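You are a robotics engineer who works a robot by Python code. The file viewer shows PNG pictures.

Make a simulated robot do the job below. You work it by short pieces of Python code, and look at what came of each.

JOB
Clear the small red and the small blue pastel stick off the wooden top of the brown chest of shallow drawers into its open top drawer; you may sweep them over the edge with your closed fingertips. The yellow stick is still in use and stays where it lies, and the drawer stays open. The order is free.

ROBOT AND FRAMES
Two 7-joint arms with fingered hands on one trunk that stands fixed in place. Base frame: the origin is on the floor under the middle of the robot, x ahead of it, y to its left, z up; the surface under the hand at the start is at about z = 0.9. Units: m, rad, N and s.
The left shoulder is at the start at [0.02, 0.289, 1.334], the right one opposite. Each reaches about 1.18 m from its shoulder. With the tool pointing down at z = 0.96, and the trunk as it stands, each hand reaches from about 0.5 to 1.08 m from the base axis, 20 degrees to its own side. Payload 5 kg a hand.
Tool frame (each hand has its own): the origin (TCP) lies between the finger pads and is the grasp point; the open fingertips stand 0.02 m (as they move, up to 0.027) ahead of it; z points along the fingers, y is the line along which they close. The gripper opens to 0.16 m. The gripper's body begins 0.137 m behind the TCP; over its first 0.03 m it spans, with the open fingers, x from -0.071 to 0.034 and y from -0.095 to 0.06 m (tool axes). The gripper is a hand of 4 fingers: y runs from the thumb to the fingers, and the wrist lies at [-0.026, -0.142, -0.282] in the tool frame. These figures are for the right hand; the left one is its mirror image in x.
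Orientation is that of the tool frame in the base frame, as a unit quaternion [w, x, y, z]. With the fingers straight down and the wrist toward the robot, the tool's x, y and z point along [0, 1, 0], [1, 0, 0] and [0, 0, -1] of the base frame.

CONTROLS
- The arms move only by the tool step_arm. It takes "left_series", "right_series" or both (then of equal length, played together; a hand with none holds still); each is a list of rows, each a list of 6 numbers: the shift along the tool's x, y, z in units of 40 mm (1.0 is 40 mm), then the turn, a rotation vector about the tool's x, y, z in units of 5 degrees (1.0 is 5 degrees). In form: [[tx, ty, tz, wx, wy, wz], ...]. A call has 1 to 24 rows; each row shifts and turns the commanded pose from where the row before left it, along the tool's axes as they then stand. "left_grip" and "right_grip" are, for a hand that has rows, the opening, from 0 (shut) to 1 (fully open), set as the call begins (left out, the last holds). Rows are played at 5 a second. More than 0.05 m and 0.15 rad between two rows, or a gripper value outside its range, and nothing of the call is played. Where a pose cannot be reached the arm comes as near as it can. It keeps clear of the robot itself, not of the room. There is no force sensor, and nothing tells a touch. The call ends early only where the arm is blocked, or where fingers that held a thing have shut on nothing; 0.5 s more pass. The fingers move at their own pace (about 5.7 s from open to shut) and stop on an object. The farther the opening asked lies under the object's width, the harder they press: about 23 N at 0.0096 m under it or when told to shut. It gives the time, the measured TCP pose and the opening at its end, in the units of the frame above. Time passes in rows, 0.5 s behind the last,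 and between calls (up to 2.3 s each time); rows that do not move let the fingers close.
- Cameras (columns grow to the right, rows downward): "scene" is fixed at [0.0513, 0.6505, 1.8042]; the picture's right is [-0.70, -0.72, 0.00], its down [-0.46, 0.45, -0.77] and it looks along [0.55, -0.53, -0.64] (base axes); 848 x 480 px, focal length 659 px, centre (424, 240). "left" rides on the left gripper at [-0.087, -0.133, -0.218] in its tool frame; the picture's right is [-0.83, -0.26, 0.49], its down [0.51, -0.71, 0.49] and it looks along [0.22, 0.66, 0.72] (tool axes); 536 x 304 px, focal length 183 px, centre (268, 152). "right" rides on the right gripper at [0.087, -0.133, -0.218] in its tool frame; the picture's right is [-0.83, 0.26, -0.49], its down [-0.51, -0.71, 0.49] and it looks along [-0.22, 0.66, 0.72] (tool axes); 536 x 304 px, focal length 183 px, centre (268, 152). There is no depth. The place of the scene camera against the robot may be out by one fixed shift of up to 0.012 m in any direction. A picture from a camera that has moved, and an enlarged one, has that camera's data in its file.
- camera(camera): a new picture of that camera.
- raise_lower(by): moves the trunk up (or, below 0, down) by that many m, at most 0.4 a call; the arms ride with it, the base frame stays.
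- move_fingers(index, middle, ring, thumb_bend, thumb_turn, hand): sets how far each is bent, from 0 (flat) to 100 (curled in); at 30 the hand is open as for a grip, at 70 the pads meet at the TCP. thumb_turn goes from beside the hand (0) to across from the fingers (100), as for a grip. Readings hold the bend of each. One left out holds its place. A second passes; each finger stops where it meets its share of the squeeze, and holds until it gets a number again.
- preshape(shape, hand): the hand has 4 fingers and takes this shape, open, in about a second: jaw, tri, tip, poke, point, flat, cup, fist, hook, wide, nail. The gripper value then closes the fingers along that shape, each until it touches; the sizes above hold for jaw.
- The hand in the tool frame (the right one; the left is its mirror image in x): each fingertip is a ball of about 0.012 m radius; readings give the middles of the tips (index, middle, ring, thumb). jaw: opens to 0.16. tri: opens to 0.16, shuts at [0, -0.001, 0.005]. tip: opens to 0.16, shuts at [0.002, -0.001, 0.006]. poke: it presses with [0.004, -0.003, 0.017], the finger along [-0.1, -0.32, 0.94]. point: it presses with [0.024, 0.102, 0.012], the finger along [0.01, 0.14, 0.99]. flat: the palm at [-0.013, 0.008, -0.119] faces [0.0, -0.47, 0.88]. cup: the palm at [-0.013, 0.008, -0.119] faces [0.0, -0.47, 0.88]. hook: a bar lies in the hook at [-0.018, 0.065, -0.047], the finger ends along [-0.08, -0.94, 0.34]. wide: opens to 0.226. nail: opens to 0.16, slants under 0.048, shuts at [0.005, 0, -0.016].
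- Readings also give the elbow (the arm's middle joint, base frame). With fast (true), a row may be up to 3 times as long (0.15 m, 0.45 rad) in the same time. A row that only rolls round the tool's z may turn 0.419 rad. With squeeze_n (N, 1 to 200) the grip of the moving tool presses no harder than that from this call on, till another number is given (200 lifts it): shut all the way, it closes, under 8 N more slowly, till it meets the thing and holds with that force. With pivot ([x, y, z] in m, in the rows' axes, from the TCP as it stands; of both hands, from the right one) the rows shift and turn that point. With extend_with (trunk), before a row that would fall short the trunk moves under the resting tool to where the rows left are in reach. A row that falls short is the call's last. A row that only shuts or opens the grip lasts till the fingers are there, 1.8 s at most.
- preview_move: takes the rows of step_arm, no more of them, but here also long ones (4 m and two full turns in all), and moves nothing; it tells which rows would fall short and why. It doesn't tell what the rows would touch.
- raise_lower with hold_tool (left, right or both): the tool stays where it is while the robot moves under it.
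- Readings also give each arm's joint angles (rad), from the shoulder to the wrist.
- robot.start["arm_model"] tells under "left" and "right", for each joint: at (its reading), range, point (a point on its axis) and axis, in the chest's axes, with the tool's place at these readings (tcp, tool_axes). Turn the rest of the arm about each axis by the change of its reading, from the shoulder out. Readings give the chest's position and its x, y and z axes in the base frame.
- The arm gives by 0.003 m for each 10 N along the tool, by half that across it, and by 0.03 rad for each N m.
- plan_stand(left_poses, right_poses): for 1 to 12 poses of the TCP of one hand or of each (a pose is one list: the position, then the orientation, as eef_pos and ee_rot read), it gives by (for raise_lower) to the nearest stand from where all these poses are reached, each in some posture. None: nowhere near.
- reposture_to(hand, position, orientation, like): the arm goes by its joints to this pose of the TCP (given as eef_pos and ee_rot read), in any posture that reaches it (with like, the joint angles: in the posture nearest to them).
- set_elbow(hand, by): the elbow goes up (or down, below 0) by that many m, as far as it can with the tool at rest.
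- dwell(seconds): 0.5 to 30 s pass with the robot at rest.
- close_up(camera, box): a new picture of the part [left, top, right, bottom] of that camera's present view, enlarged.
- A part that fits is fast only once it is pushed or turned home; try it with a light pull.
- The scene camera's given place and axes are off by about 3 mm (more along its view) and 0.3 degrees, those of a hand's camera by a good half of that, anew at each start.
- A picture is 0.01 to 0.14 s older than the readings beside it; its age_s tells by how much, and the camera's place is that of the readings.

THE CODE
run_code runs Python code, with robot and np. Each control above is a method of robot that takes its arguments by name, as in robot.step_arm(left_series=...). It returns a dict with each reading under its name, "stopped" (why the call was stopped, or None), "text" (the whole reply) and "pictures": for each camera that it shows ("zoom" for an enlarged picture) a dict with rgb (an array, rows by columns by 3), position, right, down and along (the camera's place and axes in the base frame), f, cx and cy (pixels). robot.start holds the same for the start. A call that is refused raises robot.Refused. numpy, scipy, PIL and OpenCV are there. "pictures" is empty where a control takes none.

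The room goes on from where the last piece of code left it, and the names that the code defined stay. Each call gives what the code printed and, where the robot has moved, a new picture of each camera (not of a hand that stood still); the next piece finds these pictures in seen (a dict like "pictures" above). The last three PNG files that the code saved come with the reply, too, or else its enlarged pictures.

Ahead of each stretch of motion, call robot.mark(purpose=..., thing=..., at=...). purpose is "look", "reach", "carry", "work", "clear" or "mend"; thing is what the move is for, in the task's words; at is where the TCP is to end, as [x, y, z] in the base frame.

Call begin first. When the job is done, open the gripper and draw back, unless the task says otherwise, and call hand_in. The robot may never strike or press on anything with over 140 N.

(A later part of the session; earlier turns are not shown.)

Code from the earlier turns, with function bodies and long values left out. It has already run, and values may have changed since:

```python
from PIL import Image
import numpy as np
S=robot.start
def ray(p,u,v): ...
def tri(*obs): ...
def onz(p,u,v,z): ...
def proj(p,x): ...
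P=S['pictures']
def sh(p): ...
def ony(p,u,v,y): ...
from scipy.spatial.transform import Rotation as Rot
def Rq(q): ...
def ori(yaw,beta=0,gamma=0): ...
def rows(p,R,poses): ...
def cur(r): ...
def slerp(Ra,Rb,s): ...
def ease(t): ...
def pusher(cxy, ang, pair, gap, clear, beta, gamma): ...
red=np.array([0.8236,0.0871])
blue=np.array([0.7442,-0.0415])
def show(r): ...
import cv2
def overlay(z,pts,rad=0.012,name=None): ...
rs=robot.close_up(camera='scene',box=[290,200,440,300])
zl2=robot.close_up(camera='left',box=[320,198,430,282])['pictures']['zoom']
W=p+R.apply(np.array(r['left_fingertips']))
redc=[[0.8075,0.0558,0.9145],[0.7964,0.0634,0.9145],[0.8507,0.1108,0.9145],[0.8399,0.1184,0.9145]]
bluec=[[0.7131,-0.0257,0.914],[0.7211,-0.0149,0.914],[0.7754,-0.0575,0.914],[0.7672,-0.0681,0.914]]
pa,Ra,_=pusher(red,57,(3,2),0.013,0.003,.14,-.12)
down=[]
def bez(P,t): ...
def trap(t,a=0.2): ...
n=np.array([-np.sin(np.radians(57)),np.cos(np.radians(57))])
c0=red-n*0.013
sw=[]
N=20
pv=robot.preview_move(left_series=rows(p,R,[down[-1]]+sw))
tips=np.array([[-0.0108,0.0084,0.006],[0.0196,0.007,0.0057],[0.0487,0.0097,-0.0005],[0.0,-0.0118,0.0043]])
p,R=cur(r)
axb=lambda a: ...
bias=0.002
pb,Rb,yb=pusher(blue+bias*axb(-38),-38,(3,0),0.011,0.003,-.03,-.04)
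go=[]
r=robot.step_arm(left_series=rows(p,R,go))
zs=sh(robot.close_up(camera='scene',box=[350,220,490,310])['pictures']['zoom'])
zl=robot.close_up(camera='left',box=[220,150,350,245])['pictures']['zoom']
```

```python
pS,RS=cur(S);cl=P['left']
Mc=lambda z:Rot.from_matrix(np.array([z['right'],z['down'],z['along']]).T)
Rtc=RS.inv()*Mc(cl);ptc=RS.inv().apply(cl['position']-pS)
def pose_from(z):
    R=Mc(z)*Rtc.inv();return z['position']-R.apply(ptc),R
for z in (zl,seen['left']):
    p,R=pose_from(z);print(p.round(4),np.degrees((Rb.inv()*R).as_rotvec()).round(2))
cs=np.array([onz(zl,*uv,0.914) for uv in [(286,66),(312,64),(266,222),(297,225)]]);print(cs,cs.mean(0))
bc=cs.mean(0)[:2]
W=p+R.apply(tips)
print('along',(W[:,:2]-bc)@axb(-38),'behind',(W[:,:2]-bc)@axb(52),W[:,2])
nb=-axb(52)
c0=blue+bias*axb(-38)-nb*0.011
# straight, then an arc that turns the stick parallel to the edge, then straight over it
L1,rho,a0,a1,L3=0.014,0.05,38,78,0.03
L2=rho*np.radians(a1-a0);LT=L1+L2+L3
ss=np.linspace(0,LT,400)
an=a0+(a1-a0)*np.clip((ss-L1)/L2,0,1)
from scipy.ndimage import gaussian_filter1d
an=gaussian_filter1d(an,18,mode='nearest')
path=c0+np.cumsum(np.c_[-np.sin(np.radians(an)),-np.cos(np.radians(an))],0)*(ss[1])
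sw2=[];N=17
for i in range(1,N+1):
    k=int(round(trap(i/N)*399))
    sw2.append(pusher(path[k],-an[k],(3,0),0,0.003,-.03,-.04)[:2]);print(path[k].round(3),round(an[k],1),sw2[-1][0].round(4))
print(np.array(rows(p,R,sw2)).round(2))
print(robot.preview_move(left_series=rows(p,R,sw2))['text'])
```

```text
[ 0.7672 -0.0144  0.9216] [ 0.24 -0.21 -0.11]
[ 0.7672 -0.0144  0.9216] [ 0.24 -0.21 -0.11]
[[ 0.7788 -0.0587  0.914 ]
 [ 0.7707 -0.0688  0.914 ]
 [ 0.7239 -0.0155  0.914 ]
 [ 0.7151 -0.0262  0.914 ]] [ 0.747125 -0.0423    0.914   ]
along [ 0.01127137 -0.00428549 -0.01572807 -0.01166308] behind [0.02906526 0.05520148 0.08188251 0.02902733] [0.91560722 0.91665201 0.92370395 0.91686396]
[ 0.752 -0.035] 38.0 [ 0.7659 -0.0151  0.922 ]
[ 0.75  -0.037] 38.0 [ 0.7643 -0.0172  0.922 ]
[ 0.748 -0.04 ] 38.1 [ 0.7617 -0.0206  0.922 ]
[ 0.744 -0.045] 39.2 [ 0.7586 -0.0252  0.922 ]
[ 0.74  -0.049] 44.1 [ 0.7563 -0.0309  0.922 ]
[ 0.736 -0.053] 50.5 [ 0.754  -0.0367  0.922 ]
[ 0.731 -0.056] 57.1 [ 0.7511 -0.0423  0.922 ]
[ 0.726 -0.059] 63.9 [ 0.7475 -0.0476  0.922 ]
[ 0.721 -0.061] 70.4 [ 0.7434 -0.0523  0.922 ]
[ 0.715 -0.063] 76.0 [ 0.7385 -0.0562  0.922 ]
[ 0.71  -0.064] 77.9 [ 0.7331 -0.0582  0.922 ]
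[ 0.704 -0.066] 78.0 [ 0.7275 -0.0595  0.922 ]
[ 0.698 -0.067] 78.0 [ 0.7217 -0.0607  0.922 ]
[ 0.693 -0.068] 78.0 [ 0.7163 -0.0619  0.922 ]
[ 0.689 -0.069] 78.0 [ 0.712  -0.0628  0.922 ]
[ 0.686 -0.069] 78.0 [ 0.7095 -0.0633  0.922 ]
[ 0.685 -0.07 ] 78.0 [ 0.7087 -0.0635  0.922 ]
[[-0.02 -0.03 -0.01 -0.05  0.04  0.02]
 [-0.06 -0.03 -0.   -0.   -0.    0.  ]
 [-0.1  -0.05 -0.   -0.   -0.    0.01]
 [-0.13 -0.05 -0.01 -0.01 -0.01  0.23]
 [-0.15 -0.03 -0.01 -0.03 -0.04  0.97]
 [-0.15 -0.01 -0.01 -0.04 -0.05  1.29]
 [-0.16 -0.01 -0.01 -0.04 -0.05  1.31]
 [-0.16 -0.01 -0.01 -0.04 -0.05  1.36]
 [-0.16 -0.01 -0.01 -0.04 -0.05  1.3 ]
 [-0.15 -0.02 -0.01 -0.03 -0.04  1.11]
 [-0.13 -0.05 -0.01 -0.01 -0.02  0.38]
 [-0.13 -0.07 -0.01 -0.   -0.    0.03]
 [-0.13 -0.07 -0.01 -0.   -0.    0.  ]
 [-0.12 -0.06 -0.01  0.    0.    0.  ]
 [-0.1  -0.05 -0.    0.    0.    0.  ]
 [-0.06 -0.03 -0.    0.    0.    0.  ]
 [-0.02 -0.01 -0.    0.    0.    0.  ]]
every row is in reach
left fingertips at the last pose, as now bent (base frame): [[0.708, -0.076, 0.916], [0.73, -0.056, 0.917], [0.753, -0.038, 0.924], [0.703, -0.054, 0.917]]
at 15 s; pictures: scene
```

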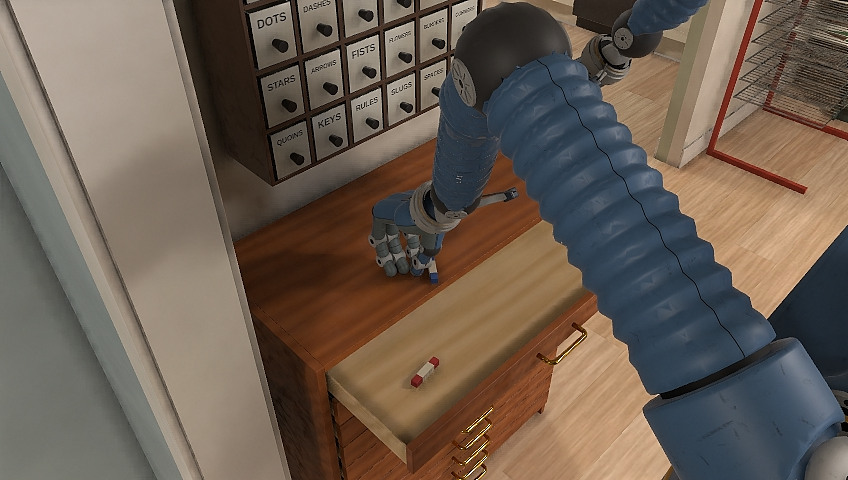

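```python
robot.mark(purpose='work',thing='blue pastel stick',at=[float(v) for v in sw2[-1][0]])
r=robot.step_arm(left_series=rows(pb,Rb,sw2));print(r['text']);show(r)
```

```text
time_s: 19.3
left_eef_pos: [0.7097, -0.0646, 0.9226]
left_ee_rot: [0.014, 0.938, 0.345, 0.019]
left_gripper_width: 0.0
left_shape: jaw
left_bend: [70.0, 71.0, 71.0, 71.0, 100.0]
left_fingertips: [[-0.0108, 0.0073, 0.0062], [0.0191, 0.0073, 0.0052], [0.0488, 0.0097, -0.0006], [0.0008, -0.0115, 0.0044]]
left_joint angles: [2.044, 0.012, 0.532, 1.604, 0.621, 0.073, -1.396]
left_elbow: [0.4324, 0.277, 1.5122]
right_eef_pos: [0.7171, -0.3259, 1.073]
right_ee_rot: [-0.002, 0.707, 0.707, 0.0]
right_gripper_width: 0.1595
right_shape: jaw
right_bend: [30.0, 30.0, 30.0, 30.0, 97.0]
right_fingertips: [[0.0116, 0.0908, 0.0042], [-0.0185, 0.0925, 0.0059], [-0.0487, 0.0924, -0.0005], [0.0001, -0.0933, 0.0027]]
right_joint angles: [2.539, 0.127, -0.045, 1.927, -0.08, 0.042, -0.054]
right_elbow: [0.3009, -0.3484, 1.6803]
left joints allow a turn about the tool's z of: [1.571, -2.618]
trunk travel left (down, up): [-0.335, 0.355]
chest position: [0.0105, -0.0015, 1.3328]
chest axes: [[1.0, 0.0, -0.0083], [0.0, 1.0, 0.0017], [0.0083, -0.0017, 1.0]]
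tcp [ 0.7097 -0.0646  0.9226] tips [[0.7065, -0.0772, 0.9164], [0.7292, -0.0578, 0.9182], [0.7531, -0.0403, 0.9249], [0.7031, -0.0554, 0.9178]]
at 19 s; pictures: scene, left
```

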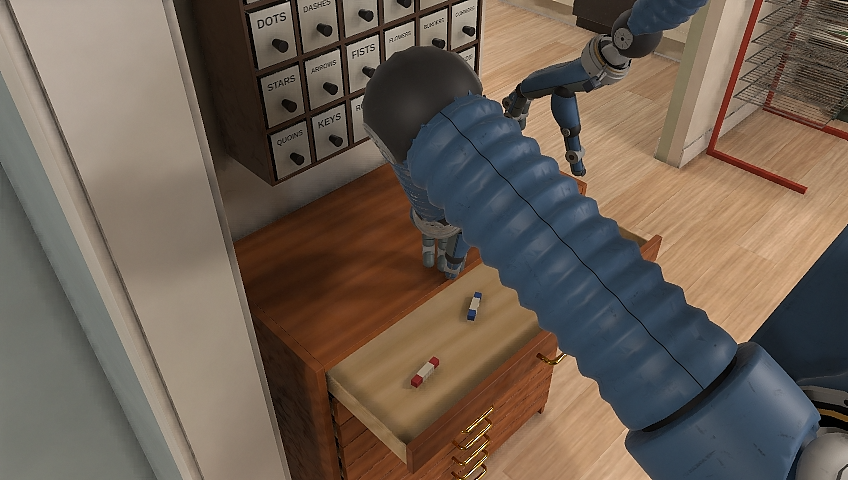

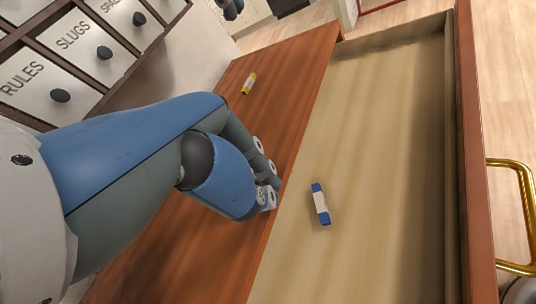

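```python
p,R=sw2[-1];pe=np.array([0.70,0.10,1.08]);Re=ori(-15)
up=[];N=20
for i in range(1,N+1):
    s=trap(i/N,0.25)
    up.append((bez([p,p+[0,0.01,0.10],pe],s),slerp(R,Re,ease(s))))
pv=robot.preview_move(left_series=rows(p,R,up));print(pv['text'])
if 'every row is in reach' in pv['text']:
    robot.mark(purpose='clear',thing='chest of drawers',at=[float(v) for v in pe])
    r=robot.step_arm(left_series=rows(p,R,up),left_grip=1.0);print(r['text'])
```

```text
every row is in reach
left fingertips at the last pose, as now bent (base frame): [[0.706, 0.088, 1.072], [0.713, 0.117, 1.074], [0.722, 0.146, 1.079], [0.691, 0.104, 1.075]]
time_s: 23.7
left_eef_pos: [0.701, 0.1003, 1.0796]
left_ee_rot: [0.0, 0.793, 0.609, -0.001]
left_gripper_width: 0.1544
left_shape: jaw
left_bend: [31.0, 30.0, 30.0, 27.0, 97.0]
left_fingertips: [[-0.01, 0.0919, 0.0049], [0.0199, 0.0925, 0.0061], [0.0478, 0.0925, 0.0012], [-0.0003, -0.0933, 0.0035]]
left_joint angles: [2.532, -0.073, 0.232, 1.906, 0.96, 0.049, -1.026]
left_elbow: [0.3029, 0.2492, 1.6799]
right_eef_pos: [0.7171, -0.3258, 1.0731]
right_ee_rot: [-0.002, 0.707, 0.707, 0.0]
right_gripper_width: 0.1595
right_shape: jaw
right_bend: [30.0, 30.0, 30.0, 30.0, 97.0]
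right_fingertips: [[0.0116, 0.0908, 0.0042], [-0.0185, 0.0925, 0.0059], [-0.0487, 0.0924, -0.0005], [0.0001, -0.0933, 0.0027]]
right_joint angles: [2.538, 0.129, -0.044, 1.923, -0.082, 0.04, -0.054]
right_elbow: [0.2973, -0.3487, 1.6791]
left joints allow a turn about the tool's z of: [3.142, -0.175]
trunk travel left (down, up): [-0.335, 0.355]
chest position: [0.0111, -0.0017, 1.3333]
chest axes: [[1.0, 0.0, -0.0077], [0.0, 1.0, 0.0011], [0.0077, -0.0011, 1.0]]
at 24 s; pictures: scene, left
```

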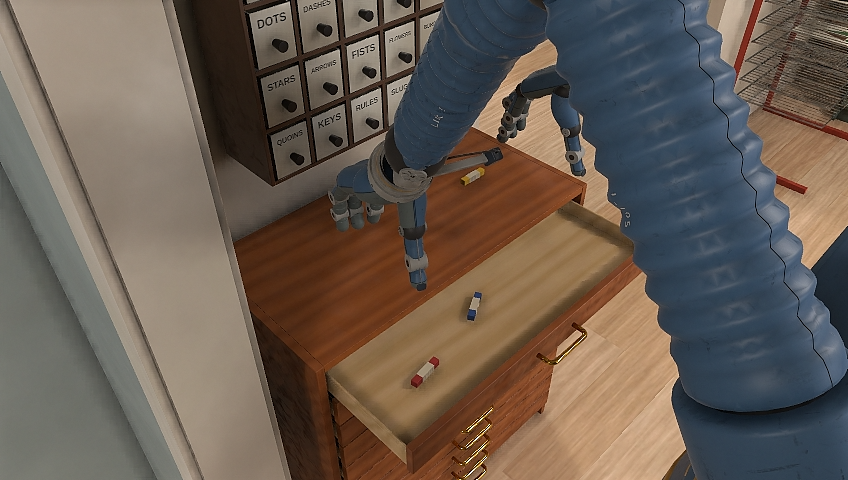

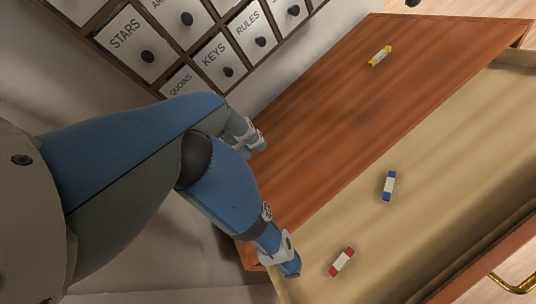

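Request:
hand_in()

```text
Handed in.
```

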